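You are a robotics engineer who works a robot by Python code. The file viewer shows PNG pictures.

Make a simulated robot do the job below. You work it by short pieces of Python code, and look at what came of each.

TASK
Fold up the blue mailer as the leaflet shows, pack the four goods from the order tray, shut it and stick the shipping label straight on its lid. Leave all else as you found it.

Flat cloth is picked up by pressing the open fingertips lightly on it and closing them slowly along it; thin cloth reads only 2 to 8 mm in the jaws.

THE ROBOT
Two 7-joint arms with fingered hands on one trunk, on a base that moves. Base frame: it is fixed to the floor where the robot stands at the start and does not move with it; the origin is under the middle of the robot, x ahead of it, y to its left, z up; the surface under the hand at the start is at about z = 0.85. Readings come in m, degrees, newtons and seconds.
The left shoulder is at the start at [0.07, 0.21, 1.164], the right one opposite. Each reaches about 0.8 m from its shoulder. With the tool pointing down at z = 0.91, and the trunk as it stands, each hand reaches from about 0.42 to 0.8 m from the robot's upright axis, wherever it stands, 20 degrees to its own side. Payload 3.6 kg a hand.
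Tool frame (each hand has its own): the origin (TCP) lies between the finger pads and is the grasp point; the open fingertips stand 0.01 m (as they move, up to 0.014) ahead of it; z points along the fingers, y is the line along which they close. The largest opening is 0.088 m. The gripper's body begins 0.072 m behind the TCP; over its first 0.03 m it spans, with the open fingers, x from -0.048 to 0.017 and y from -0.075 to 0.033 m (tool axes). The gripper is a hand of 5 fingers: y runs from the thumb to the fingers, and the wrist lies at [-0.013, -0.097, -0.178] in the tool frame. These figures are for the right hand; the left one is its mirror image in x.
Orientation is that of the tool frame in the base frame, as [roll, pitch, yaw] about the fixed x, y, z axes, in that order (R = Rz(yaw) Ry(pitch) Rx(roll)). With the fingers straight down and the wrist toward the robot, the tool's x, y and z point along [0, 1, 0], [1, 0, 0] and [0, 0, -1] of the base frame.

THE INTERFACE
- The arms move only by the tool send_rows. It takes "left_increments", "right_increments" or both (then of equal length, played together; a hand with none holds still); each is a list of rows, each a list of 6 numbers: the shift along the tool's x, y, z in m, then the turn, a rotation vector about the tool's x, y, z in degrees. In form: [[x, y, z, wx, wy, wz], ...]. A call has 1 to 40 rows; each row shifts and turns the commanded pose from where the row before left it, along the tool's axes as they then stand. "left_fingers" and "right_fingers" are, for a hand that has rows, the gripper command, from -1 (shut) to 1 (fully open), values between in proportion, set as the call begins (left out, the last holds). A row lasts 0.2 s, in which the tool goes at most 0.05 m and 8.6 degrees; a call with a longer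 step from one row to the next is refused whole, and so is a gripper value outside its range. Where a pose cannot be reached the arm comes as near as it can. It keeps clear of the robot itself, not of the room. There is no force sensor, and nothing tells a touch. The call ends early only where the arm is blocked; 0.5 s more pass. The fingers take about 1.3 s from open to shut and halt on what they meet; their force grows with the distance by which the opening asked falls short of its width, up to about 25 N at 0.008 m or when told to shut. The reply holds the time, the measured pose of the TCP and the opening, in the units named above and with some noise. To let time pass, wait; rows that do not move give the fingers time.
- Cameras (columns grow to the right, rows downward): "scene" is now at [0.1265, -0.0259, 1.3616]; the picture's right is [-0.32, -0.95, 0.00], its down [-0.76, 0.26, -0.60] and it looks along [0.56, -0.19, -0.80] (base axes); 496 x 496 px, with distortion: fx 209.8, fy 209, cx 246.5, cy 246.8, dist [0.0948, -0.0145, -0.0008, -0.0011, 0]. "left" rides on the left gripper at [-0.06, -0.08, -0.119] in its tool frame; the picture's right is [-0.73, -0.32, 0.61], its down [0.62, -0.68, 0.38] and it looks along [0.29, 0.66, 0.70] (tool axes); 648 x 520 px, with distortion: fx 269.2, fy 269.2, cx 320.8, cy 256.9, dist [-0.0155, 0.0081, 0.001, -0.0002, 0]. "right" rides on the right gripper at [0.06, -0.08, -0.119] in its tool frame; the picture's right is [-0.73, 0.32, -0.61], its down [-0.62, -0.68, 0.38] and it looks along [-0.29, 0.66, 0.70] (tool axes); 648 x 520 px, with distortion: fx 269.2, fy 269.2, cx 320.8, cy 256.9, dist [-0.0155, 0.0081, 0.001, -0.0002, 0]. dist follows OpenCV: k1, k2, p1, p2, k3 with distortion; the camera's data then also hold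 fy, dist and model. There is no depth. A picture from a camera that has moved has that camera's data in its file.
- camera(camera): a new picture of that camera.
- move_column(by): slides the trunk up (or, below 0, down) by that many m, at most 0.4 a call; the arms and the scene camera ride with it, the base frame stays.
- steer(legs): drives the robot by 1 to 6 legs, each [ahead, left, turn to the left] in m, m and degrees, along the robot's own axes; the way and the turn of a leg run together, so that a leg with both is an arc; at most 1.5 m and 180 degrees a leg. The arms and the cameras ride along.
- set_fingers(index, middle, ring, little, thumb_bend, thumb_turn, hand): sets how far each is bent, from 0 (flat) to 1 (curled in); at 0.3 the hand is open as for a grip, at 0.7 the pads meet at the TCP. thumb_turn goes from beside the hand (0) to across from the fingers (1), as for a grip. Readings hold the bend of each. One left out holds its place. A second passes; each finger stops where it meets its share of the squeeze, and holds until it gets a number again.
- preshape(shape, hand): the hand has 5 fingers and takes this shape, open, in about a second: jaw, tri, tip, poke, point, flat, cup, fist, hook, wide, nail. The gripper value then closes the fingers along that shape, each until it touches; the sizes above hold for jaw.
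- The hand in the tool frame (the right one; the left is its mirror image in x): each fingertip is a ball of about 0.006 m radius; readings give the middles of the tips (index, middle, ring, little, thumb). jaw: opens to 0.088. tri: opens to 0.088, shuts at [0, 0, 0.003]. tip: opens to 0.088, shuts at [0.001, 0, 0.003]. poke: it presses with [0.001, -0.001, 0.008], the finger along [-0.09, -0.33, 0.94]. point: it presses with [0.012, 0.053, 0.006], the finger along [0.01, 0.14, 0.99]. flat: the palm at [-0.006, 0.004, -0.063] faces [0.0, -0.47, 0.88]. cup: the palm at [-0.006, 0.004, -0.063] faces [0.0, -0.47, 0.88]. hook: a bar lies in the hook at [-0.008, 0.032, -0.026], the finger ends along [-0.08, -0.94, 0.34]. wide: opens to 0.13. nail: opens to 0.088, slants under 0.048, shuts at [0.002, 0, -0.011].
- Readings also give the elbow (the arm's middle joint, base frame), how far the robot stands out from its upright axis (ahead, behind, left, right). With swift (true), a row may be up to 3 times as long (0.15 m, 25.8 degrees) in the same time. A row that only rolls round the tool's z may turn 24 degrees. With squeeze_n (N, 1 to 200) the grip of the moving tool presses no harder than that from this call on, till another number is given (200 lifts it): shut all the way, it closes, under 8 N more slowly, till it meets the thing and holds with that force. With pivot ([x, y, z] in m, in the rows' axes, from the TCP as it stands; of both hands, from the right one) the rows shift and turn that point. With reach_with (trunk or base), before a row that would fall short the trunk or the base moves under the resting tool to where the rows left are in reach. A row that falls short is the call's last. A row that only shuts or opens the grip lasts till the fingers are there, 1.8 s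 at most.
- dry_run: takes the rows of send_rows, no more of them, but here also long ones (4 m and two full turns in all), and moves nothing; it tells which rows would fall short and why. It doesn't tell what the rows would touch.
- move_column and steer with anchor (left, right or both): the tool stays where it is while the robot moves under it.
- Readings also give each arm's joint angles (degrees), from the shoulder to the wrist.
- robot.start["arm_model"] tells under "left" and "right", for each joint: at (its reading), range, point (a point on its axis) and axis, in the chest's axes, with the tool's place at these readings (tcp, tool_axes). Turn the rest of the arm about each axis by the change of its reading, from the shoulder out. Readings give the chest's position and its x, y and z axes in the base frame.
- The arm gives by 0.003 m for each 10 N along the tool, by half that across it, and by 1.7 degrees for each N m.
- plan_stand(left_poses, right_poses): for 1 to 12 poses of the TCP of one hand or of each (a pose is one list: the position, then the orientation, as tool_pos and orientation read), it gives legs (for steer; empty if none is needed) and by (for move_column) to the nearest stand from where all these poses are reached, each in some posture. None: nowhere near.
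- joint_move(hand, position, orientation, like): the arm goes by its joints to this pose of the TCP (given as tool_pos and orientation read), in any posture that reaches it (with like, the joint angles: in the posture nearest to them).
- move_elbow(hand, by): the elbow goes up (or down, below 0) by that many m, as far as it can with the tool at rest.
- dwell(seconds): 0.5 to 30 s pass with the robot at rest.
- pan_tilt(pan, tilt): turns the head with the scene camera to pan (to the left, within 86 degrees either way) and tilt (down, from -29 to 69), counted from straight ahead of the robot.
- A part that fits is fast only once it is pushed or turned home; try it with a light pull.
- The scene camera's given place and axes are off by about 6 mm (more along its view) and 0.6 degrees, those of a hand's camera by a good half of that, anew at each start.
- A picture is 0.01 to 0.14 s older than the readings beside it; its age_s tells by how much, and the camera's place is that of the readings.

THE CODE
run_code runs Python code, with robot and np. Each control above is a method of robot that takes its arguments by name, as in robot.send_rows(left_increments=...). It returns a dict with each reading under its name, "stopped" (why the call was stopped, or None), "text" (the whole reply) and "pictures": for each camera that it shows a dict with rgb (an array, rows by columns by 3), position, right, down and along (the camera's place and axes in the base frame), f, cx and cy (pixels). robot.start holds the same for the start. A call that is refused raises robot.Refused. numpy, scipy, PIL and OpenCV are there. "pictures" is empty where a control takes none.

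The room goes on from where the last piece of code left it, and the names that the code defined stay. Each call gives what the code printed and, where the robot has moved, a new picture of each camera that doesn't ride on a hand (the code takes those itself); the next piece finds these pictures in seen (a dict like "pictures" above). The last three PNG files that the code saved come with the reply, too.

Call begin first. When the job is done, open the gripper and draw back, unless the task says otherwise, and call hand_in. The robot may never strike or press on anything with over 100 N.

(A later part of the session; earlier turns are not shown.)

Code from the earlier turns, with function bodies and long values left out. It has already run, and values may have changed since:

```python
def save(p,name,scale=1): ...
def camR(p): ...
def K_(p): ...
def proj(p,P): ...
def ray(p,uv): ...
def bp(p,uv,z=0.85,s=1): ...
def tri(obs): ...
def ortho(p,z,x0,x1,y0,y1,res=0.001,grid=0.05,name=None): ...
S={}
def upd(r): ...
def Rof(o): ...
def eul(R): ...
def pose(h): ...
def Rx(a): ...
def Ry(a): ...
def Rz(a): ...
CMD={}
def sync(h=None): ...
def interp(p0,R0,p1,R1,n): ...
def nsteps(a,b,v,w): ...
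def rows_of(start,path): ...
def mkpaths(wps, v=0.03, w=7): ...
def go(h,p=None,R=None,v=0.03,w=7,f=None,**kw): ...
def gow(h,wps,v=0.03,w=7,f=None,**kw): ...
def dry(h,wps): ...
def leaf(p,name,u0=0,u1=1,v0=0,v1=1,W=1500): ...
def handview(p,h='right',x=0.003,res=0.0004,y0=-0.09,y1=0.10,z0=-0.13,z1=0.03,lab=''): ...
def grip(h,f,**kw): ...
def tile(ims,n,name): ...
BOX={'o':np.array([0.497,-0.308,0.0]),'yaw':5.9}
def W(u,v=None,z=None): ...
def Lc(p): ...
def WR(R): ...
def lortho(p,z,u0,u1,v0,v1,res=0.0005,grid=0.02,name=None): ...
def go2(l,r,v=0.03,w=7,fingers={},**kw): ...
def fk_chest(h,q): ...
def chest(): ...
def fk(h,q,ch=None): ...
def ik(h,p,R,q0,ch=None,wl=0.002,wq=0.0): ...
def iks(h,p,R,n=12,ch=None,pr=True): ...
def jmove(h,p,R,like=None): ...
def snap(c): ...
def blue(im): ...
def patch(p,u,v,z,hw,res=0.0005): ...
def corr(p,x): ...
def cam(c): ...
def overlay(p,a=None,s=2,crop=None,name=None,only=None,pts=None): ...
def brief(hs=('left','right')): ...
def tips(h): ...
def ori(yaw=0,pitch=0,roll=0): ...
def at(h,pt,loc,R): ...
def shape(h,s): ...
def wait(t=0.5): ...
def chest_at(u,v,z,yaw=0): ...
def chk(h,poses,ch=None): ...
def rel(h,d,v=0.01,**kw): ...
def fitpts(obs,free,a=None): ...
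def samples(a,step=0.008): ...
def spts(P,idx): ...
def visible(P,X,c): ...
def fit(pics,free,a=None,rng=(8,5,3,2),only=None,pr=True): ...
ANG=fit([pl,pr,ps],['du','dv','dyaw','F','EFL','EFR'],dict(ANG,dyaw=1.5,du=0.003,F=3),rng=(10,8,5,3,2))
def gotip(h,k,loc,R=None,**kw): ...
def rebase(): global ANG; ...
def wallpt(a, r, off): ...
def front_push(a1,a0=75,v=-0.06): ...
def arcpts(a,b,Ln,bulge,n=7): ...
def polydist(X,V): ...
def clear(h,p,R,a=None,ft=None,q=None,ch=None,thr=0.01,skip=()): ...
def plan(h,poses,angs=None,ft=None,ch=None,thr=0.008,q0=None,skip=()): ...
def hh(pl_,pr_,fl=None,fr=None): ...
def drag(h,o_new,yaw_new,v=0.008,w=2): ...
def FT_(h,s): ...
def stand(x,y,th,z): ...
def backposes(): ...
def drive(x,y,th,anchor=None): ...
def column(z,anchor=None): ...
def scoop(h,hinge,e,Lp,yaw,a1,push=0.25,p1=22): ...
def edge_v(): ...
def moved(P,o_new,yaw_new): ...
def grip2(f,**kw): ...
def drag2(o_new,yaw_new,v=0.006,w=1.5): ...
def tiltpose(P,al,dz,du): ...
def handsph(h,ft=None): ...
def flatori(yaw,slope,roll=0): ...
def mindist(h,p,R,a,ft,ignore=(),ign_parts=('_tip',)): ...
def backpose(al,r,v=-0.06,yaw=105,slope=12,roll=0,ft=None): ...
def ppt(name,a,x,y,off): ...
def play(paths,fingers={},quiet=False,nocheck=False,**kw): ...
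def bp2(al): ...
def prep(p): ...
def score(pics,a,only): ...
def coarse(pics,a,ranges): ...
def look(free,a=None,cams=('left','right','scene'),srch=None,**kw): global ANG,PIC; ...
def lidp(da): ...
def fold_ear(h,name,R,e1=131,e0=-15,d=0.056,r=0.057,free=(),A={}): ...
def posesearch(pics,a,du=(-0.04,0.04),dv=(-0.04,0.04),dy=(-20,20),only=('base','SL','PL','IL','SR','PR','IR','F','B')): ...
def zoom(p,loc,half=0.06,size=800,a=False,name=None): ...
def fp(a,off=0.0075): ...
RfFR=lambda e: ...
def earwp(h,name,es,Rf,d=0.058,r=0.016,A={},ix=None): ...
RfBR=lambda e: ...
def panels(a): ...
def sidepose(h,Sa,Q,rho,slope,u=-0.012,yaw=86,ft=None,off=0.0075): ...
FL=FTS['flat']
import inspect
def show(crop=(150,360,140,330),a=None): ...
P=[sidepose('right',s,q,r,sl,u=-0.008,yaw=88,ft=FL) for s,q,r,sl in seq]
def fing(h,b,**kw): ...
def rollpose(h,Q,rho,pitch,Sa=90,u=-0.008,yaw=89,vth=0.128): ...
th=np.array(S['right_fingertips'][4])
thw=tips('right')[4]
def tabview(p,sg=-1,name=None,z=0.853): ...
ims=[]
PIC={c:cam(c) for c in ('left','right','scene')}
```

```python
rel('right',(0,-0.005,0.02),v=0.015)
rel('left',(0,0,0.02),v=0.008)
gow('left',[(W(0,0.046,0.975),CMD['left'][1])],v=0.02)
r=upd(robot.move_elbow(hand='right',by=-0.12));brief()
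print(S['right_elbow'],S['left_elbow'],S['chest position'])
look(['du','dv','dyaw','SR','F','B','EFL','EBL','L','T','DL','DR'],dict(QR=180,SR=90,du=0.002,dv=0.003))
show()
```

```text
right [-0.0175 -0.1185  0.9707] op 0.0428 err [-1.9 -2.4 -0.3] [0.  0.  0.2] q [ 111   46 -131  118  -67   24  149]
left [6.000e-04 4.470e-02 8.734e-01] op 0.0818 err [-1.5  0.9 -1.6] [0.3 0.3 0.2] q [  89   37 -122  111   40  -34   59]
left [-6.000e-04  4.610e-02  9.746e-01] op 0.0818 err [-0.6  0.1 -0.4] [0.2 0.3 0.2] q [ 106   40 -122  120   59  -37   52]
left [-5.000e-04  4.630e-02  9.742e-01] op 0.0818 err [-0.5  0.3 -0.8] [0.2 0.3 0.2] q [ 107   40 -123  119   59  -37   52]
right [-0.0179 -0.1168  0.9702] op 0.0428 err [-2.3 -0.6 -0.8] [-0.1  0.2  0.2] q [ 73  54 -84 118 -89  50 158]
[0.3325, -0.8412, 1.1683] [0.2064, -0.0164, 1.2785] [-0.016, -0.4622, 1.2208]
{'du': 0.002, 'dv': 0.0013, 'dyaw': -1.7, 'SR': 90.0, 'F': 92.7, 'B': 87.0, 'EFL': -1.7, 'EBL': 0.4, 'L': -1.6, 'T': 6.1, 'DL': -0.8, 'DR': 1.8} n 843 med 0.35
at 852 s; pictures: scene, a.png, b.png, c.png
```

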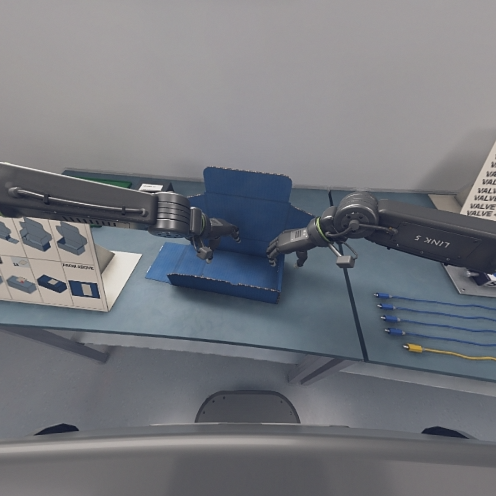

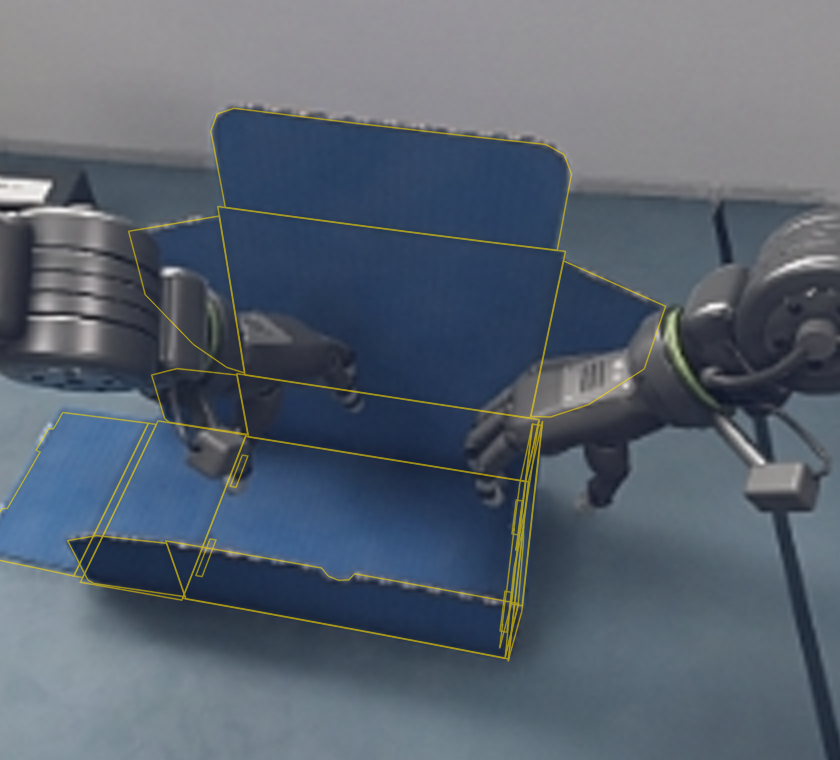

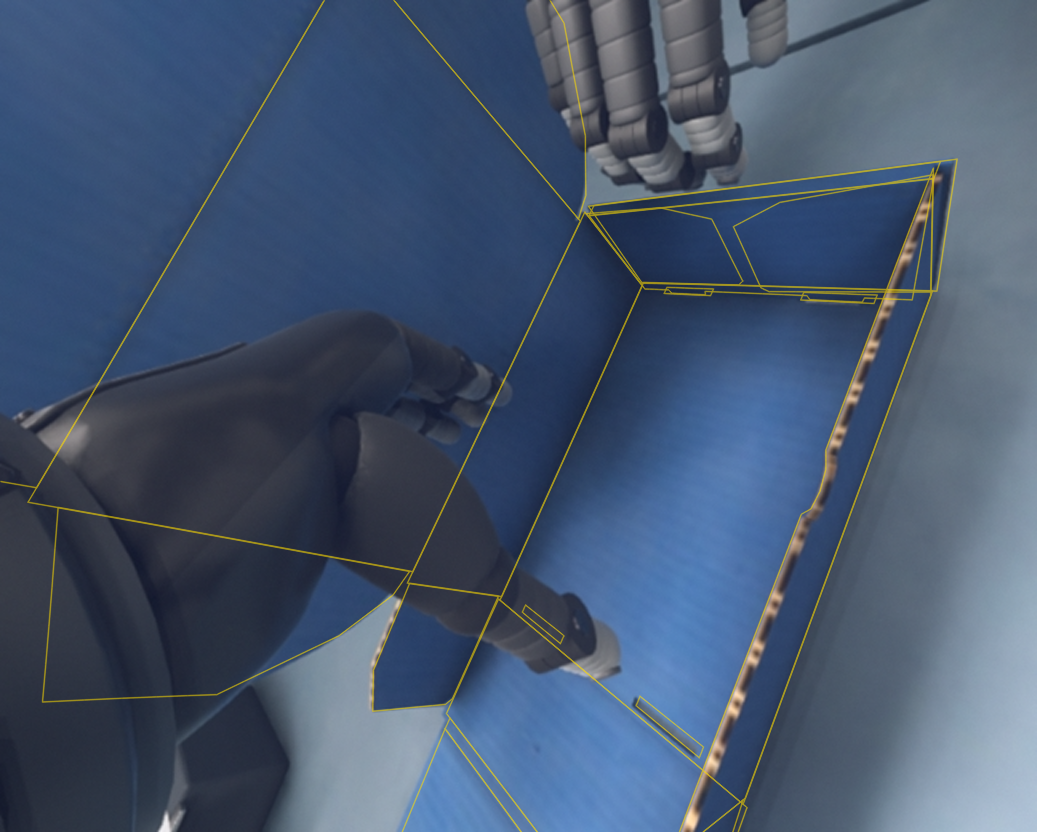

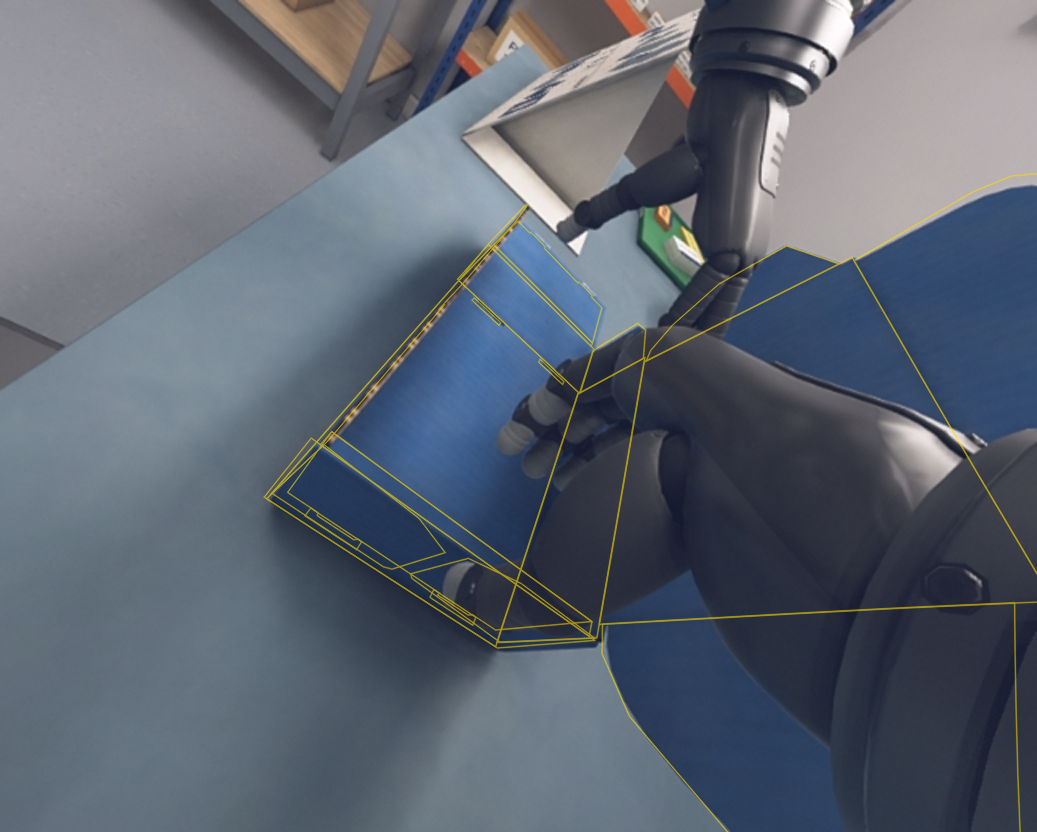

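```python
rebase()
go2((CMD['left'][0]+[0,0,0.02],None),(CMD['right'][0]+[0,0,0.025],None),v=0.02)
drive(-0.15,-0.50,12)
drive(-0.14,-0.58,18)
brief()
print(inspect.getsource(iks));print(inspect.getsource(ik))
```

```text
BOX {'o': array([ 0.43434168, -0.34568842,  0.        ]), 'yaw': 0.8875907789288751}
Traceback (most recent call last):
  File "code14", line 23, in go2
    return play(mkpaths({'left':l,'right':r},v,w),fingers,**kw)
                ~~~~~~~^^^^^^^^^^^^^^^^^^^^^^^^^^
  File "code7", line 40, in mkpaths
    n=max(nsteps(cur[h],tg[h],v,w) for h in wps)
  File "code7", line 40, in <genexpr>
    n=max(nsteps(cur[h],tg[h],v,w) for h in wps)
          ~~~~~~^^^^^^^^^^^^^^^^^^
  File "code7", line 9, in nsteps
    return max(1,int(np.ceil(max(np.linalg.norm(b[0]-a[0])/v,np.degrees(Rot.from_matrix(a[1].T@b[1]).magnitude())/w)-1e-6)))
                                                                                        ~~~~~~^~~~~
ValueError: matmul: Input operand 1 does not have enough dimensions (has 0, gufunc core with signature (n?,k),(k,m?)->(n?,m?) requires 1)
at 852 s; pictures: none, as the robot has not moved
```

```python
go2([(CMD['left'][0]+[0,0,0.02],None)],[(CMD['right'][0]+[0,0,0.025],None)],v=0.02)
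drive(-0.15,-0.50,12)
drive(-0.14,-0.58,18)
brief()
```

```text
left [-0.005   0.045   0.9932] op 0.0818 err [-1.7  0.4 -1.8] [0.2 0.3 0.2] q [ 110   40 -122  120   63  -37   50]
right [-0.0168 -0.1185  0.9969] op 0.0428 err [-2.6 -0.5  0.9] [-0.1  0.1  0.1] q [ 76  55 -83 119 -87  53 160]
None [-0.1491, -0.5015, 11.7] []
None [-0.1366, -0.5829, 18.4] []
left [-0.1461 -0.0266  0.9935] op 0.0818 err [0. 0. 0.] [0. 0. 0.] q [ 110   40 -122  120   64  -37   50]
right [-0.1399 -0.1892  0.9966] op 0.0428 err [0. 0. 0.] [0. 0. 0.] q [ 76  55 -82 119 -87  53 160]
at 860 s; pictures: scene
```

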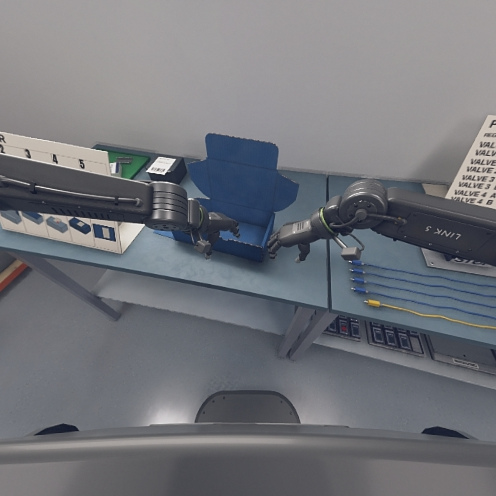

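```python
B0=dict(o=BOX['o'].copy(),yaw=BOX['yaw'])
def withbox(o,yaw,f):
    b=dict(BOX);BOX['o']=np.array([o[0],o[1],0.]);BOX['yaw']=yaw
    try: return f()
    finally: BOX.update(b)
def pp(): return {'left':(W(-0.0765,0.095,0.912),ori(-5,0)),'right':(W(-0.0765,-0.085,0.912),ori(0,0))}
for o,y in((B0['o'],B0['yaw']),((0.39,-0.47),40)):
    Pz=withbox(o,y,pp)
    for h in Pz:
        print(y,h,np.round(Pz[h][0],3));iks(h,*Pz[h],n=8)
# wrist flip path for right
for pitch in(10,20,30):
    Pq=[(W(-0.14,-0.19,1.0),ori(yw,pitch)) for yw in(89,70,50,30,10)]
    print(pitch);plan('right',Pq,ft=FT_('right','jaw'))
```

```text
0.8875907789288751 left [ 0.356 -0.252  0.912]
left [  83.   46. -104.   98. -125.   42. -133.] margin 39 elbow [-0.41  0.25  1.18]
left [ 70.  47. -87.  98.  52. -50.  39.] margin 31 elbow [-0.42  0.25  1.14]
left [ 57.  45. -68.  98.  49. -58.  31.] margin 23 elbow [-0.44  0.24  1.1 ]
0.8875907789288751 right [ 0.359 -0.432  0.912]
right [ 103.    6. -129.   99. -121.   66.  -56.] margin 15 elbow [-0.15 -0.33  1.27]
right [ 101.    7. -127.   99.   58.  -68.  123.] margin 13 elbow [-0.15 -0.33  1.26]
40 left [ 0.27  -0.446  0.912]
left [ 110.   -2. -134.  115. -120.   68.  -36.] margin 13 elbow [-0.28  0.05  1.31]
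left [ 108.   -0. -133.  115.   59.  -70.  142.] margin 11 elbow [-0.28  0.06  1.3 ]
40 right [ 0.386 -0.584  0.912]
right [  76.   56.  -98.  116. -137.   50. -125.] margin 27 elbow [-0.2  -0.58  1.17]
right [ 66.  56. -86. 116.  43. -54.  50.] margin 27 elbow [-0.21 -0.58  1.14]
right [ 54.  55. -72. 116.  42. -59.  44.] margin 22 elbow [-0.22 -0.58  1.11]
10
r [-0.14 -0.19  1.  ] [ 71  60 -80 123 -92  43 166] m6 | 
r [-0.14 -0.19  1.  ] [  18   31  -18  131 -125   81  172] ERR 0.013 m0 | 
r [-0.14 -0.19  1.  ] [   2   13  -10  139 -152   81  172] ERR 0.040 m0 | 
r [-0.14 -0.19  1.  ] [  -4   -1   -5  142 -164   81  172] ERR 0.058 m0 | 
r [-0.14 -0.19  1.  ] [  -8  -11    3  144 -164   81  172] ERR 0.099 m0 | 
20
r [-0.14 -0.19  1.  ] [ 69  65 -84 123 -82  30 154] m18 | 
r [-0.14 -0.19  1.  ] [  13   34  -16  134 -125   71  172] m0 | 
r [-0.14 -0.19  1.  ] [   1   10   -9  141 -154   81  172] ERR 0.010 m0 | 
r [-0.14 -0.19  1.  ] [  -4   -1   -5  144 -164   81  172] ERR 0.040 m0 | 
r [-0.14 -0.19  1.  ] [  -8  -10    2  144 -164   76  172] ERR 0.091 m0 | 
30
r [-0.14 -0.19  1.  ] [ 58  67 -76 122 -65  23 132] m22 | 
r [-0.14 -0.19  1.  ] [   5   38  -14  134 -121   55  167] m5 | 
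r [-0.14 -0.19  1.  ] [  -5    6   -6  142 -152   72  166] m2 | 
r [-0.14 -0.19  1.  ] [ -15  -23    0  144 -164   66  146] ERR 0.028 m0 | 
r [-0.14 -0.19  1.  ] [ -27  -23   -3  144 -164   45  150] ERR 0.075 m0 |
at 860 s; pictures: none, as the robot has not moved
```

```python
go('right',W(-0.14,-0.25,1.07),ori(95,20),v=0.025)
T=(W(-0.12,-0.24,1.07),ori(25,5));o=iks('right',*T,n=10)
```

```text
right [-0.1407 -0.2535  1.0706] op 0.0428 err [-0.7 -3.5  0.6] [ 0.  -0.3 -0.3] q [ 70  75 -71 125 -59  45 137]
right [ 121.   55. -119.  141. -125.   67.  -93.] margin 3 elbow [-0.21 -0.58  1.31]
right [ -43.  133.   43.  141. -125.   56.  -84.] margin 3 elbow [-0.22 -0.56  1.37]
right [ 120.   55. -119.  141.   55.  -67.   87.] margin 3 elbow [-0.21 -0.58  1.31]
right [-43. 133.  43. 141.  55. -56.  96.] margin 3 elbow [-0.22 -0.56  1.37]
at 864 s; pictures: scene
```

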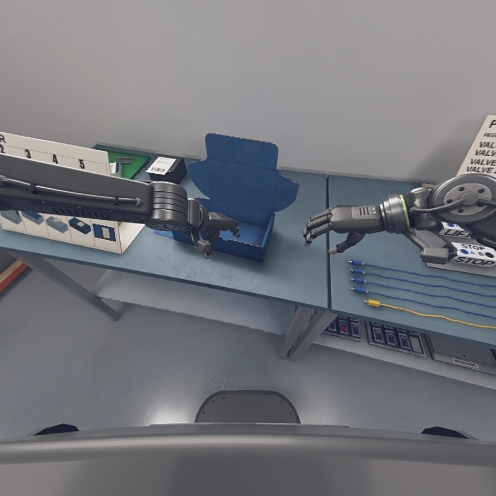

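```python
for loc,yw,pt in [((-0.07,-0.27,1.04),40,15),((-0.09,-0.26,1.05),55,15),((-0.09,-0.25,1.05),65,20)]:
    T=(W(*loc),ori(yw,pt));print(loc,yw,pt);o=iks('right',*T,n=10)
```

```text
(-0.07, -0.27, 1.04) 40 15
right [  78.   74.  -85.  135. -136.   50. -126.] margin 9 elbow [-0.26 -0.65  1.2 ]
right [ -47.  117.   32.  135. -148.   36.  -99.] margin 9 elbow [-0.24 -0.62  1.31]
right [ 58.  72. -63. 135.  45. -55.  48.] margin 9 elbow [-0.26 -0.65  1.17]
right [ 45.  69. -48. 135.  45. -59.  44.] margin 9 elbow [-0.26 -0.64  1.14]
(-0.09, -0.26, 1.05) 55 15
right [  90.   76.  -95.  134. -120.   39. -147.] margin 10 elbow [-0.26 -0.65  1.22]
right [ -41.  117.   28.  134. -134.   21. -121.] margin 10 elbow [-0.26 -0.63  1.32]
right [ 67.  75. -71. 134.  62. -44.  29.] margin 10 elbow [-0.26 -0.65  1.19]
right [ 47.  72. -48. 134.  62. -50.  25.] margin 10 elbow [-0.27 -0.65  1.16]
(-0.09, -0.25, 1.05) 65 20
right [ -41.  117.   25.  130. -130.    7. -132.] margin 14 elbow [-0.25 -0.63  1.32]
right [ 46.  73. -49. 130.  74. -39.   7.] margin 14 elbow [-0.27 -0.65  1.16]
right [ 37.  70. -39. 130.  74. -44.   5.] margin 14 elbow [-0.27 -0.65  1.14]
right [  97.   76. -106.  130. -106.   26. -166.] margin 6 elbow [-0.26 -0.66  1.23]
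right [  17.   40.   -5.  130. -113.   74.  172.] margin 0 elbow [-0.3  -0.57  1.  ]
at 864 s; pictures: none, as the robot has not moved
```

```python
def jcheck(h,q1,ft=None,n=8):
    q0=np.array(S[h+'_joint angles'],float)
    for t in np.linspace(0,1,n+1):
        q=q0+(np.array(q1)-q0)*t;p,R,_=fk(h,q)
        o='left' if h=='right' else 'right'
        print(np.round(Lc(p),2),clear(h,p,R,None,ft,q,None,0.04),hh(*((pose(o),(p,R)) if h=='right' else ((p,R),pose(o)))))
T=(W(-0.09,-0.26,1.05),ori(55,15));q1=[67,75,-71,134,62,-44,29]
jcheck('right',q1)
jmove('right',*T,like=q1)
```

```text
[-0.14 -0.25  1.07]  ('palm', 'middle', np.float64(0.16))
[-0.15 -0.22  1.11]  ('palm', 'middle_tip', np.float64(0.147))
[-0.14 -0.2   1.15]  ('palm', 'middle_tip', np.float64(0.153))
[-0.11 -0.19  1.17]  ('palm', 'index_tip', np.float64(0.167))
[-0.09 -0.2   1.18]  ('palm', 'thumb_tip', np.float64(0.178))
[-0.06 -0.21  1.16]  ('palm', 'index_tip', np.float64(0.184))
[-0.05 -0.22  1.13]  ('palm', 'index_tip', np.float64(0.182))
[-0.06 -0.24  1.09]  ('index', 'index_tip', np.float64(0.172))
[-0.1  -0.26  1.05]  ('index', 'index', np.float64(0.168))
None
right [-0.0909 -0.2596  1.0503] op 0.043 err [-0.9  0.4  0.3] [0.1 0.1 0. ] q [ 69  75 -72 134  61 -44  30]
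at 869 s; pictures: scene
```

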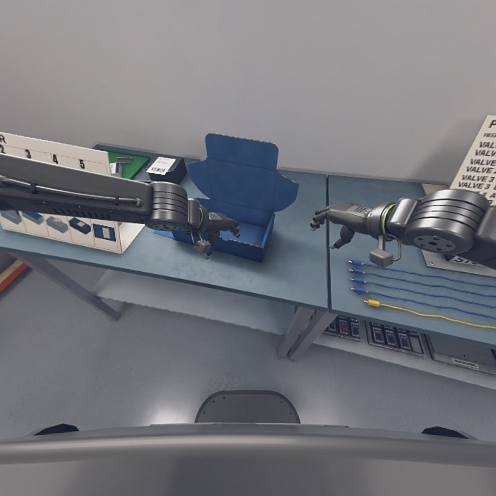

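```python
shape('right','tri');shape('left','tri')
L1=[(W(-0.11,0.04,0.985),ori(-10,3)),(W(-0.0765,0.095,0.965),ori(-3,0))]
R1=[(W(-0.08,-0.19,1.0),ori(30,6)),(W(-0.0765,-0.085,0.965),ori(3,0))]
plan('left',L1+[(W(-0.0765,0.095,0.912),ori(-3,0))],ft=FT_('left','tri'));plan('right',R1+[(W(-0.0765,-0.085,0.912),ori(3,0))],ft=FT_('right','tri'))
go2(L1,R1,v=0.025,w=5,fingers={'left':-0.2,'right':-0.2})
look(['du','dv','dyaw','F','B','L'])
show()
```

```text
l [-0.11   0.04   0.985] [  96   48 -109  114   54  -47   55] m30 | 
l [-0.076  0.095  0.965] [  88   48 -102  101   60  -48   47] m33 | 
l [-0.076  0.095  0.912] [ 78  47 -98  98  52 -46  47] m35 | 
r [-0.08 -0.19  1.  ] [ 85  50 -96 127  40 -69  76] m12 | 
r [-0.076 -0.085  0.965] [ 105   12 -121  103   60  -71  115] m10 | 
r [-0.076 -0.085  0.912] [ 100    9 -126   99   55  -68  120] m13 | ring/IR:7 ring/PR:7
left [-0.0757  0.0973  0.9649] op 0.0346 err [ 0.8  2.3 -0.1] [-0.2  0.   0.1] q [ 103   44 -124  102   61  -37   57]
right [-0.0766 -0.0837  0.9632] op 0.0359 err [-0.1  1.3 -1.8] [-0.1 -0.1  0.1] q [  93   17 -109  103   52  -81  109]
{'du': 0.0015, 'dv': 0.0002, 'dyaw': -0.4, 'F': 89.9, 'B': 87.9, 'L': -2.5} n 843 med 0.44
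at 877 s; pictures: scene, a.png, b.png, c.png
```

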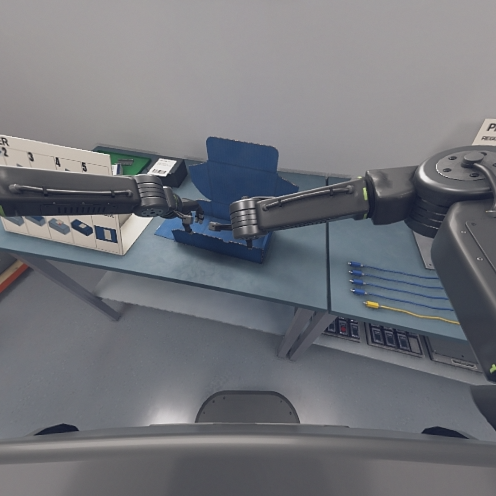

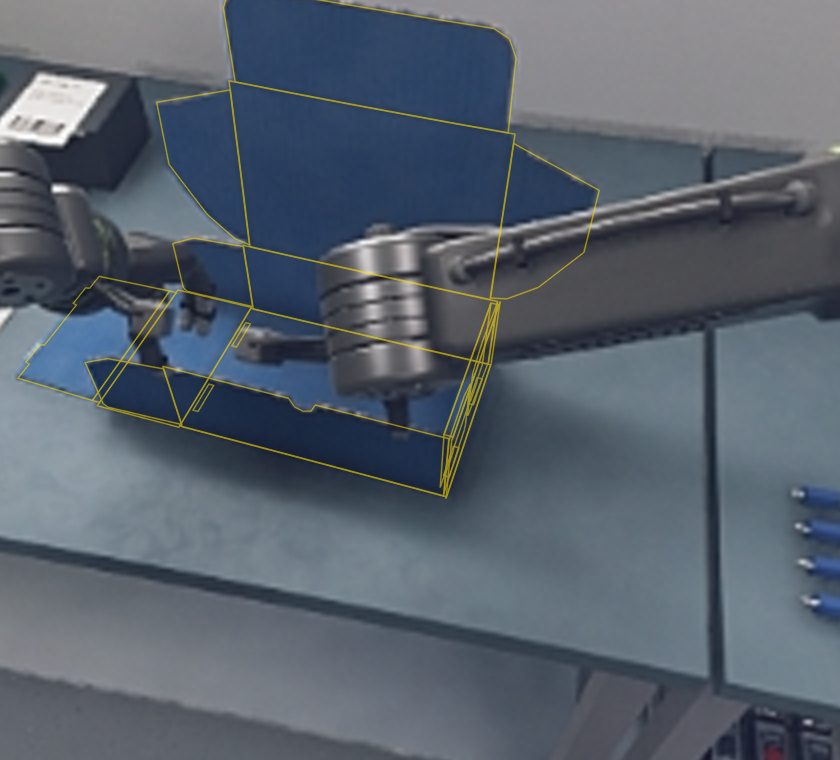

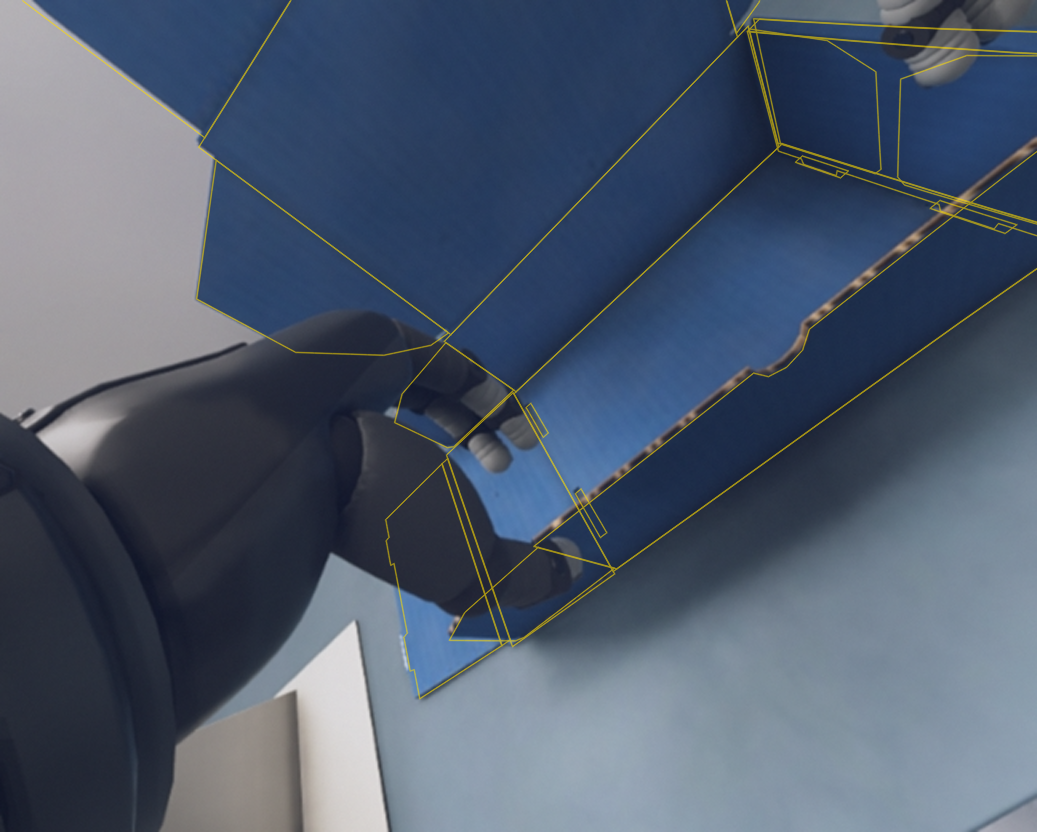

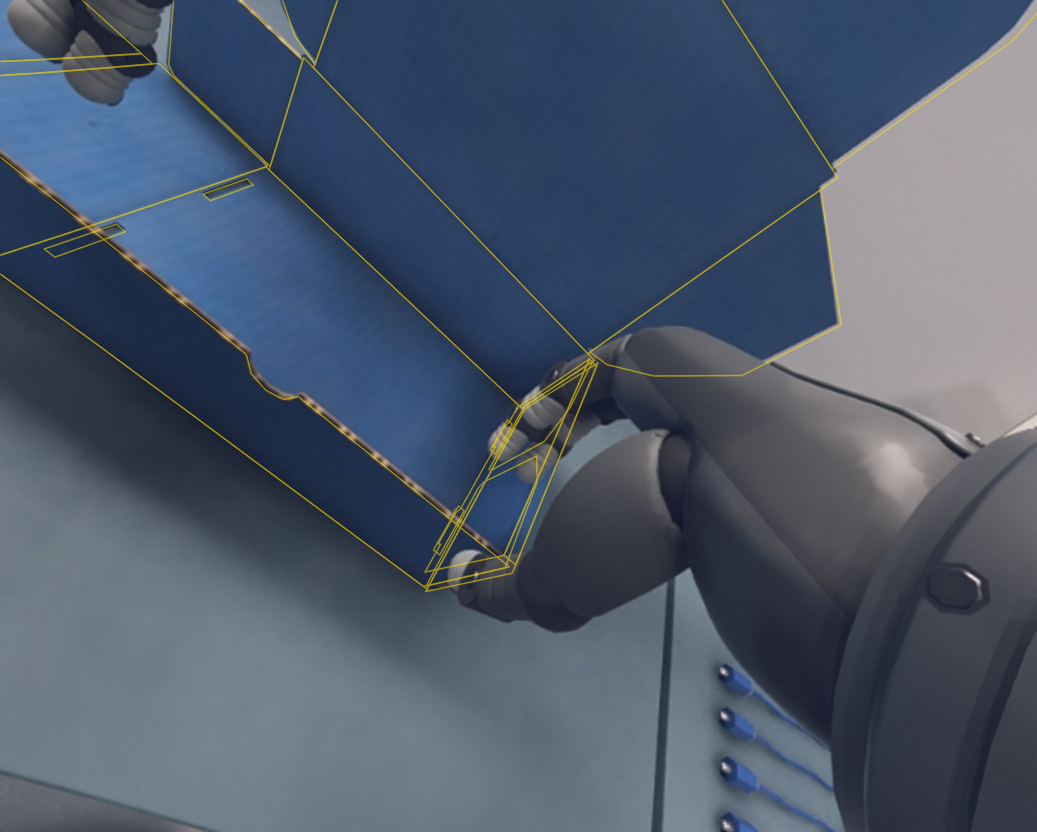

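```python
rebase()
go2([(W(-0.0765,0.093,0.914),ori(-2,0))],[(W(-0.0765,-0.082,0.914),ori(2,0))],v=0.012)
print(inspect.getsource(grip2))
grip2(-1,-1,squeeze_n=15) if 'squeeze_n' in inspect.getsource(grip2) or 'kw' in inspect.getsource(grip2) else None
brief()
```

```text
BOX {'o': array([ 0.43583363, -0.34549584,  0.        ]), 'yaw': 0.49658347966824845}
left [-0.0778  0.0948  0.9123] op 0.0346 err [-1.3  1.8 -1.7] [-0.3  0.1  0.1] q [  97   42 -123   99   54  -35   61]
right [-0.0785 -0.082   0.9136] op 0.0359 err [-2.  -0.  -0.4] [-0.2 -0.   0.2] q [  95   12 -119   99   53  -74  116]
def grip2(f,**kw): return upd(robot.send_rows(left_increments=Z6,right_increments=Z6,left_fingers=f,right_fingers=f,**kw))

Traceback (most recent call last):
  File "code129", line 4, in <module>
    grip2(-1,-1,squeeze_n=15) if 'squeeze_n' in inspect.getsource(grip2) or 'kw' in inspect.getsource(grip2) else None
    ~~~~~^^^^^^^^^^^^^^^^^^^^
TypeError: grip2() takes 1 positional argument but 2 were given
at 879 s; pictures: scene
```

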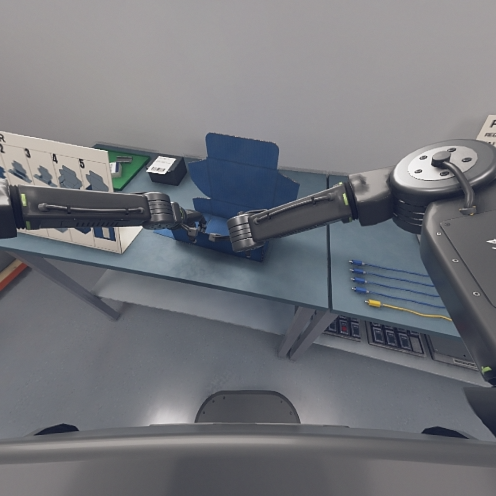

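```python
grip2(-1,squeeze_n=15);brief()
drag2((0.42,-0.42),15)
drag2((0.39,-0.47),40)
look(['du','dv','dyaw','F','B','L'])
overlay(PIC['scene'],s=2,name='a.png');overlay(PIC['left'],s=1.6,name='b.png');overlay(PIC['right'],s=1.6,name='c.png')
```

```text
left [-0.0768  0.0938  0.912 ] op 0.0 err [-0.3  0.8 -2. ] [-0.3  0.1  0.1] q [  97   42 -123   98   54  -35   61]
right [-0.0781 -0.0821  0.9134] op 0.0 err [-1.6 -0.1 -0.6] [-0.2  0.1  0.1] q [  95   12 -119   99   53  -74  116]
left [-0.1131 -0.0029  0.9135] op 0.0 err [ 0.8  0.6 -0.5] [0.1 0.  0.2] q [  92   33 -116  112   40  -63   94]
right [-0.0684 -0.1721  0.9139] op 0.0 err [ 1.6  0.8 -0.1] [ 0.3 -0.  -0.1] q [ 100   31 -127  115   41  -62  107]
left [-0.1501  0.0104  0.914 ] op 0.0 err [ 0.4 -1.   0. ] [ 0.1 -0.2  0. ] q [ 102    4 -126  114   57  -80  139]
right [-0.0765 -0.1477  0.9131] op 0.0 err [ 0.1 -0.5 -0.9] [ 0.1  0.2 -0.1] q [  98   51 -125  117   42  -40   69]
{'du': -0.0043, 'dv': -0.0007, 'dyaw': -1.0, 'F': 92.0, 'B': 85.2, 'L': 1.1} n 673 med 0.50
at 889 s; pictures: scene, a.png, b.png, c.png
```

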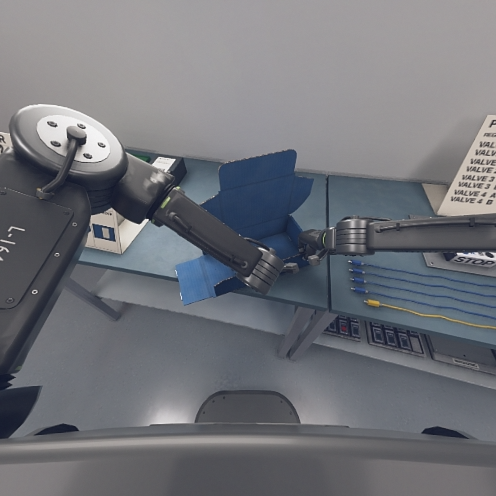

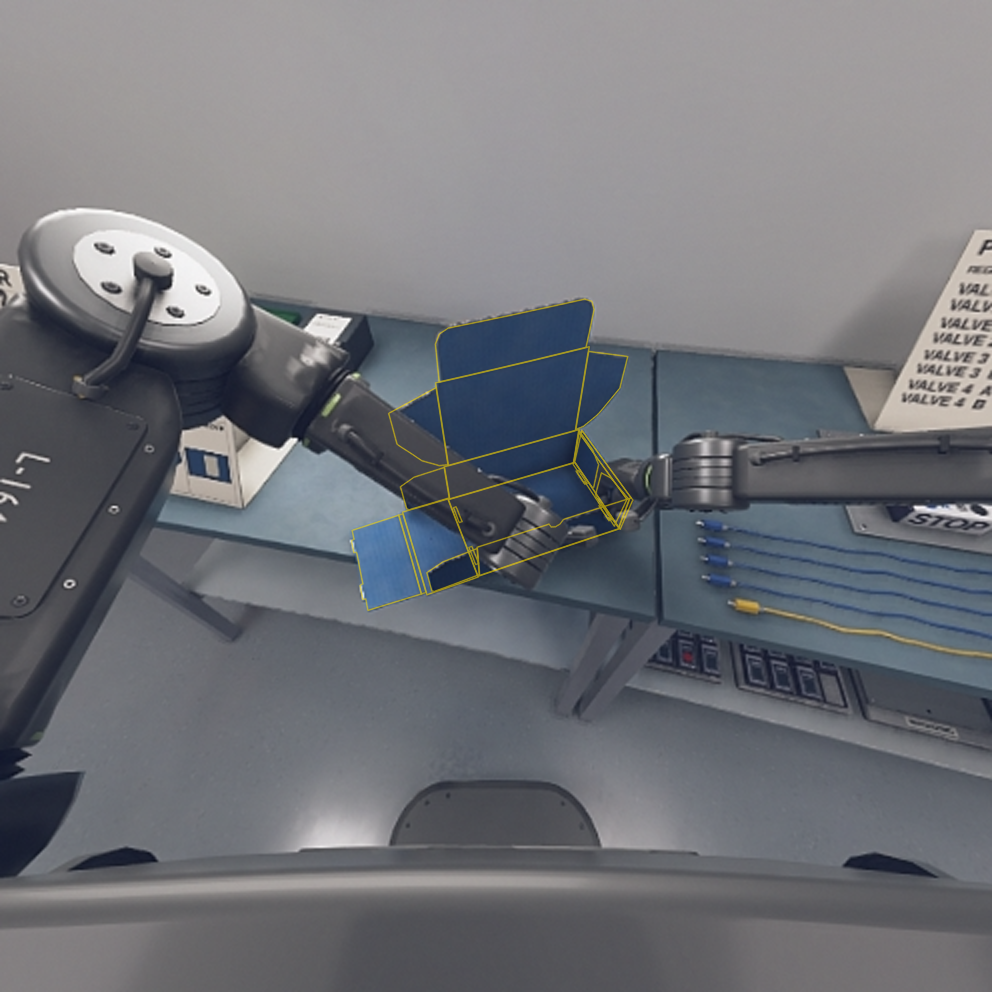

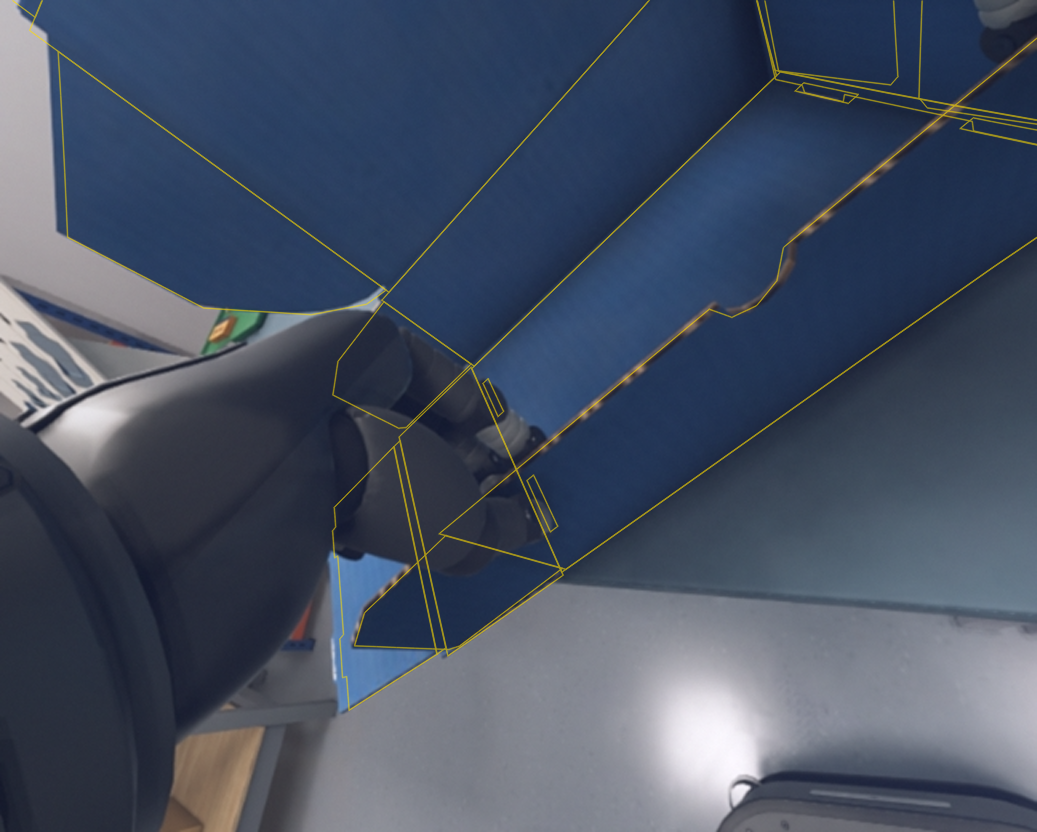

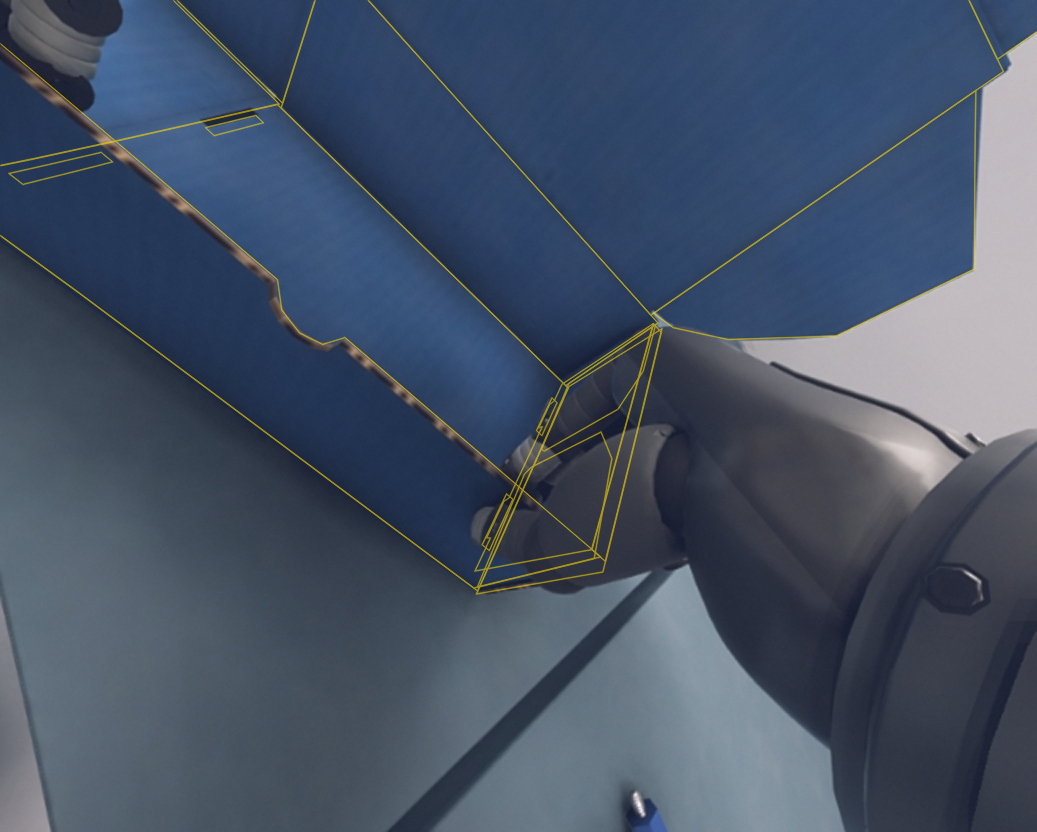

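```python
grip2(-0.2,squeeze_n=200)
go2([(W(-0.079,0.10,0.975),ori(-8,0))],[(W(-0.079,-0.082,0.975),ori(8,0))],v=0.015)
look(['du','dv','dyaw','F','B','L','EFL','EBL','DL','DR','T'],dict(F=90))
rebase()
show(crop=(150,360,130,320))
```

```text
left [-0.0789  0.1     0.975 ] op 0.0352 err [ 0.1 -0.   0. ] [ 0.1 -0.   0.1] q [ 112    8 -124  122   62  -76  134]
right [-0.0791 -0.0828  0.9751] op 0.0351 err [-0.1 -0.8  0.1] [0.2 0.2 0.1] q [ 106   55 -123  119   58  -40   51]
{'du': -0.0058, 'dv': -0.0018, 'dyaw': -0.7, 'F': 92.5, 'B': 87.5, 'L': -3.8, 'EFL': -2.3, 'EBL': 0.1, 'DL': 0.5, 'DR': 2.5, 'T': 12.0} n 851 med 0.42
BOX {'o': array([ 0.38672246, -0.47508856,  0.        ]), 'yaw': 39.285736562903445}
at 893 s; pictures: scene, a.png, b.png, c.png
```

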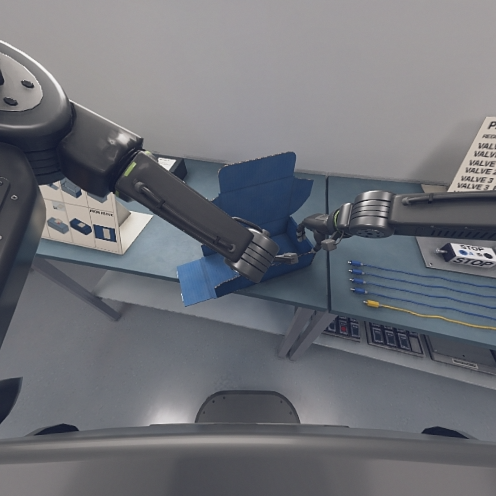

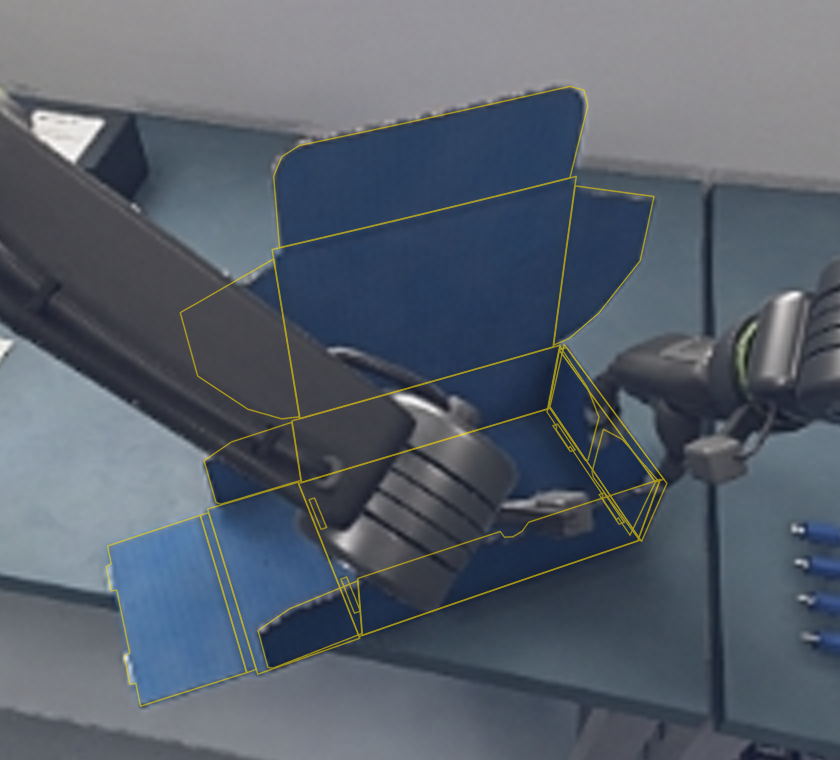

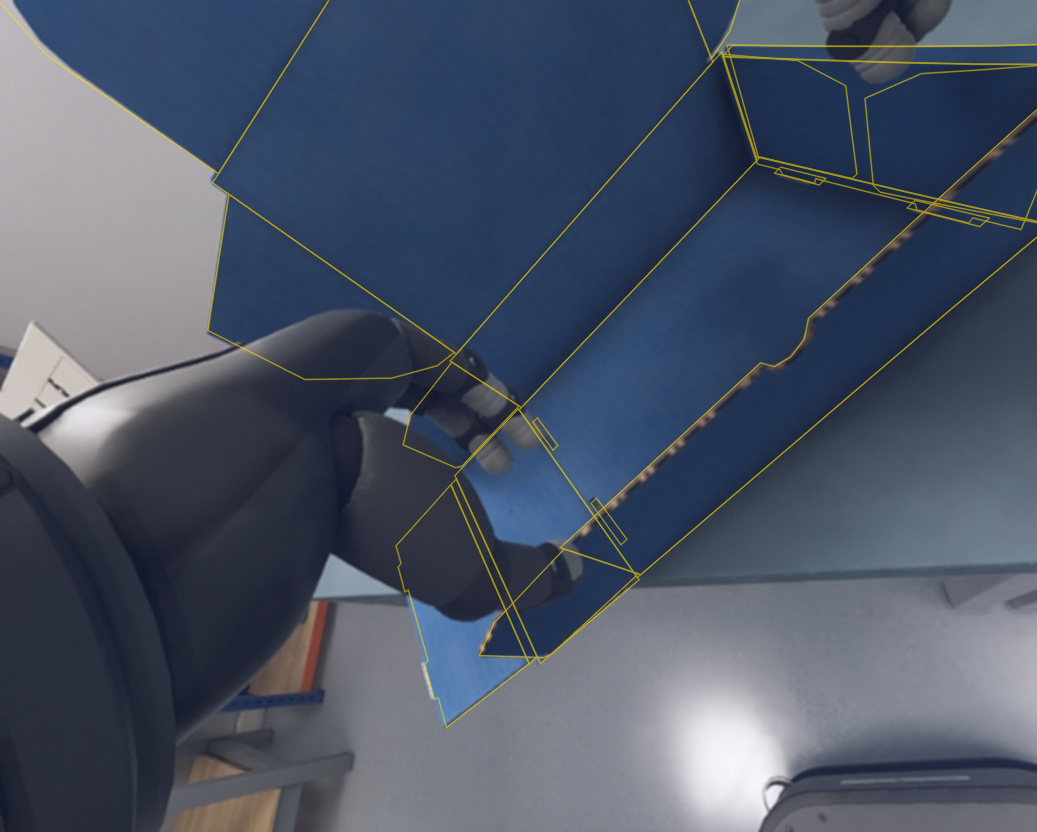

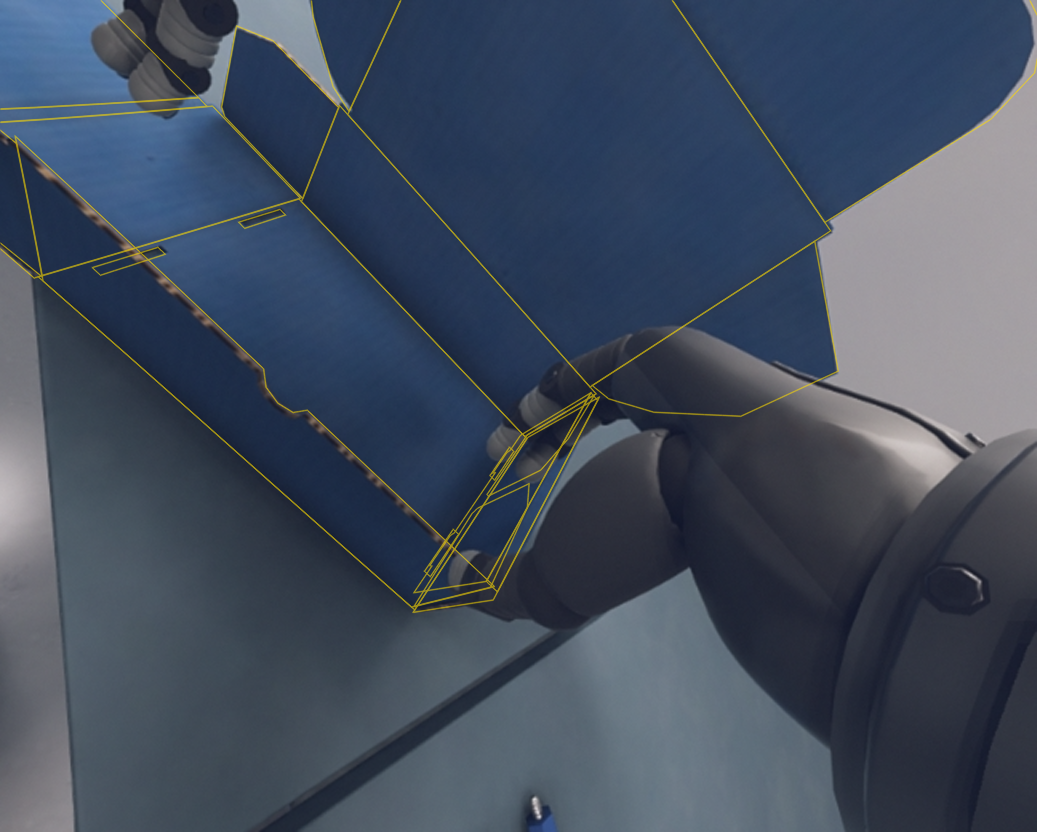

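```python
ANG['F']=90.5;ANG['B']=87;ANG['L']=-1;ANG['T']=2
RfFL=lambda e: ori(-np.interp(e,[0,130],[20,82]),np.interp(e,[0,130],[12,14]))
RfBL=lambda e: ori(-np.interp(e,[0,60,130],[90,80,68]),np.interp(e,[0,130],[18,12]))
PTL=FT_('left','point');FLL=np.array(FL)*[-1,1,1]
es=[-10,30,60,90,130]
def relstand(u,v,th,z=1.22):
    w=W(u,v,0);return (w[0],w[1],BOX['yaw']+th,z)
for rs in [(-0.50,0.10,-5),(-0.55,0.13,-5)]:
    st=relstand(*rs);ch=stand(*st);print('STAND',np.round(st,3))
    q0=[90,40,-110,110,50,-45,50]
    plan('left',earwp('left','EFL',es,RfFL,0.06,0.015,ix=PTL[0]),[dict(EFL=max(e,0)) for e in es],ft=PTL,ch=ch,q0=q0)
    plan('left',earwp('left','EBL',es,RfBL,0.06,0.015,ix=PTL[0]),[dict(EBL=max(e,0),EFL=90) for e in es],ft=PTL,ch=ch,q0=q0)
    plan('right',[(W(0,-0.04,0.86),ori(35,0))],ft=FT_('right','jaw'),ch=ch,q0=q0)
```

```text
STAND [-0.064 -0.714 34.286  1.22 ]
l [-0.137  0.204  0.856] [ 43  60 -98 139 -13 -69  86] m5 | 
l [-0.087  0.212  0.855] [ 49  65 -93 130   0 -44  72] m14 | index_tip/EFL:0 index/EFL:2 index_tip/SL:7
l [-0.052  0.2    0.855] [ 58  62 -97 120  18 -26  51] m24 | index_tip/EFL:0 index/EFL:3 index_tip/SL:7
l [-0.028  0.175  0.854] [  78   54 -117  109   41   -9   31] m30 | index_tip/EFL:0 index/EFL:3 index_tip/SL:7
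l [-0.02   0.136  0.854] [  92   37 -136   97   14   13   61] m11 | index_tip/EFL:0 index/EFL:2 index_tip/base:7
l [0.108 0.224 0.85 ] [  76   29 -119   41   -5   62   68] m19 | 
l [0.062 0.224 0.853] [  75   44 -109   69  -21   43   80] m38 | index_tip/EBL:0 index/EBL:1
l [0.033 0.205 0.856] [  74   49 -107   84  -34   31   94] m40 | index_tip/EBL:0 index/EBL:2
l [0.016 0.177 0.857] [  76   49 -111   93  -46   19  112] m36 | index_tip/EBL:0 index/EBL:3
l [0.019 0.136 0.859] [  90   38 -130   96  -36    3  118] m17 | index_tip/EBL:0 index/EBL:2 thumb/EFL:3
r [ 0.   -0.04  0.86] [  74   43 -104  104   48  -38   40] m40 | middle_tip/base:-1 index_tip/base:0 middle_tip/table:1 thumb_tip/base:1 index_tip/table:2 ring_tip/base:2 thumb_tip/table:3 ring_tip/table:4
STAND [-0.121 -0.723 34.286  1.22 ]
l [-0.137  0.204  0.856] [ 52  52 -98 131  -4 -68  86] m13 | 
l [-0.087  0.212  0.855] [ 56  56 -95 121   7 -43  70] m23 | index_tip/EFL:0 index/EFL:2 index_tip/SL:7
l [-0.052  0.2    0.855] [  65   53 -100  110   26  -24   49] m34 | index_tip/EFL:0 index/EFL:3 index_tip/SL:7
l [-0.028  0.175  0.854] [  69   47 -102   98   75  -15   -5] m45 | index_tip/EFL:0 index/EFL:3 index_tip/SL:7
l [-0.02   0.136  0.854] [ 56  37 -79  83 105 -38 -55] m43 | index_tip/EFL:0 index/EFL:2 index_tip/base:7
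l [0.108 0.224 0.85 ] [  70   13 -118   11   -3   71   70] ERR 0.017 m9 | 
l [0.062 0.224 0.853] [  74   31 -108   49  -18   51   79] m30 | index_tip/EBL:0 index/EBL:1
l [0.033 0.205 0.856] [  74   38 -105   69  -30   36   93] m42 | index_tip/EBL:0 index/EBL:2
l [0.016 0.177 0.857] [  75   39 -108   79  -40   25  108] m39 | index_tip/EBL:0 index/EBL:3
l [0.019 0.136 0.859] [  84   31 -120   81  -42   11  124] m27 | index_tip/EBL:0 index/EBL:2 thumb/EFL:3
r [ 0.   -0.04  0.86] [  75   41 -103   91   63  -33   23] m44 | middle_tip/base:-1 index_tip/base:0 middle_tip/table:1 thumb_tip/base:1 index_tip/table:2 ring_tip/base:2 thumb_tip/table:3 ring_tip/table:4
at 893 s; pictures: none, as the robot has not moved
```

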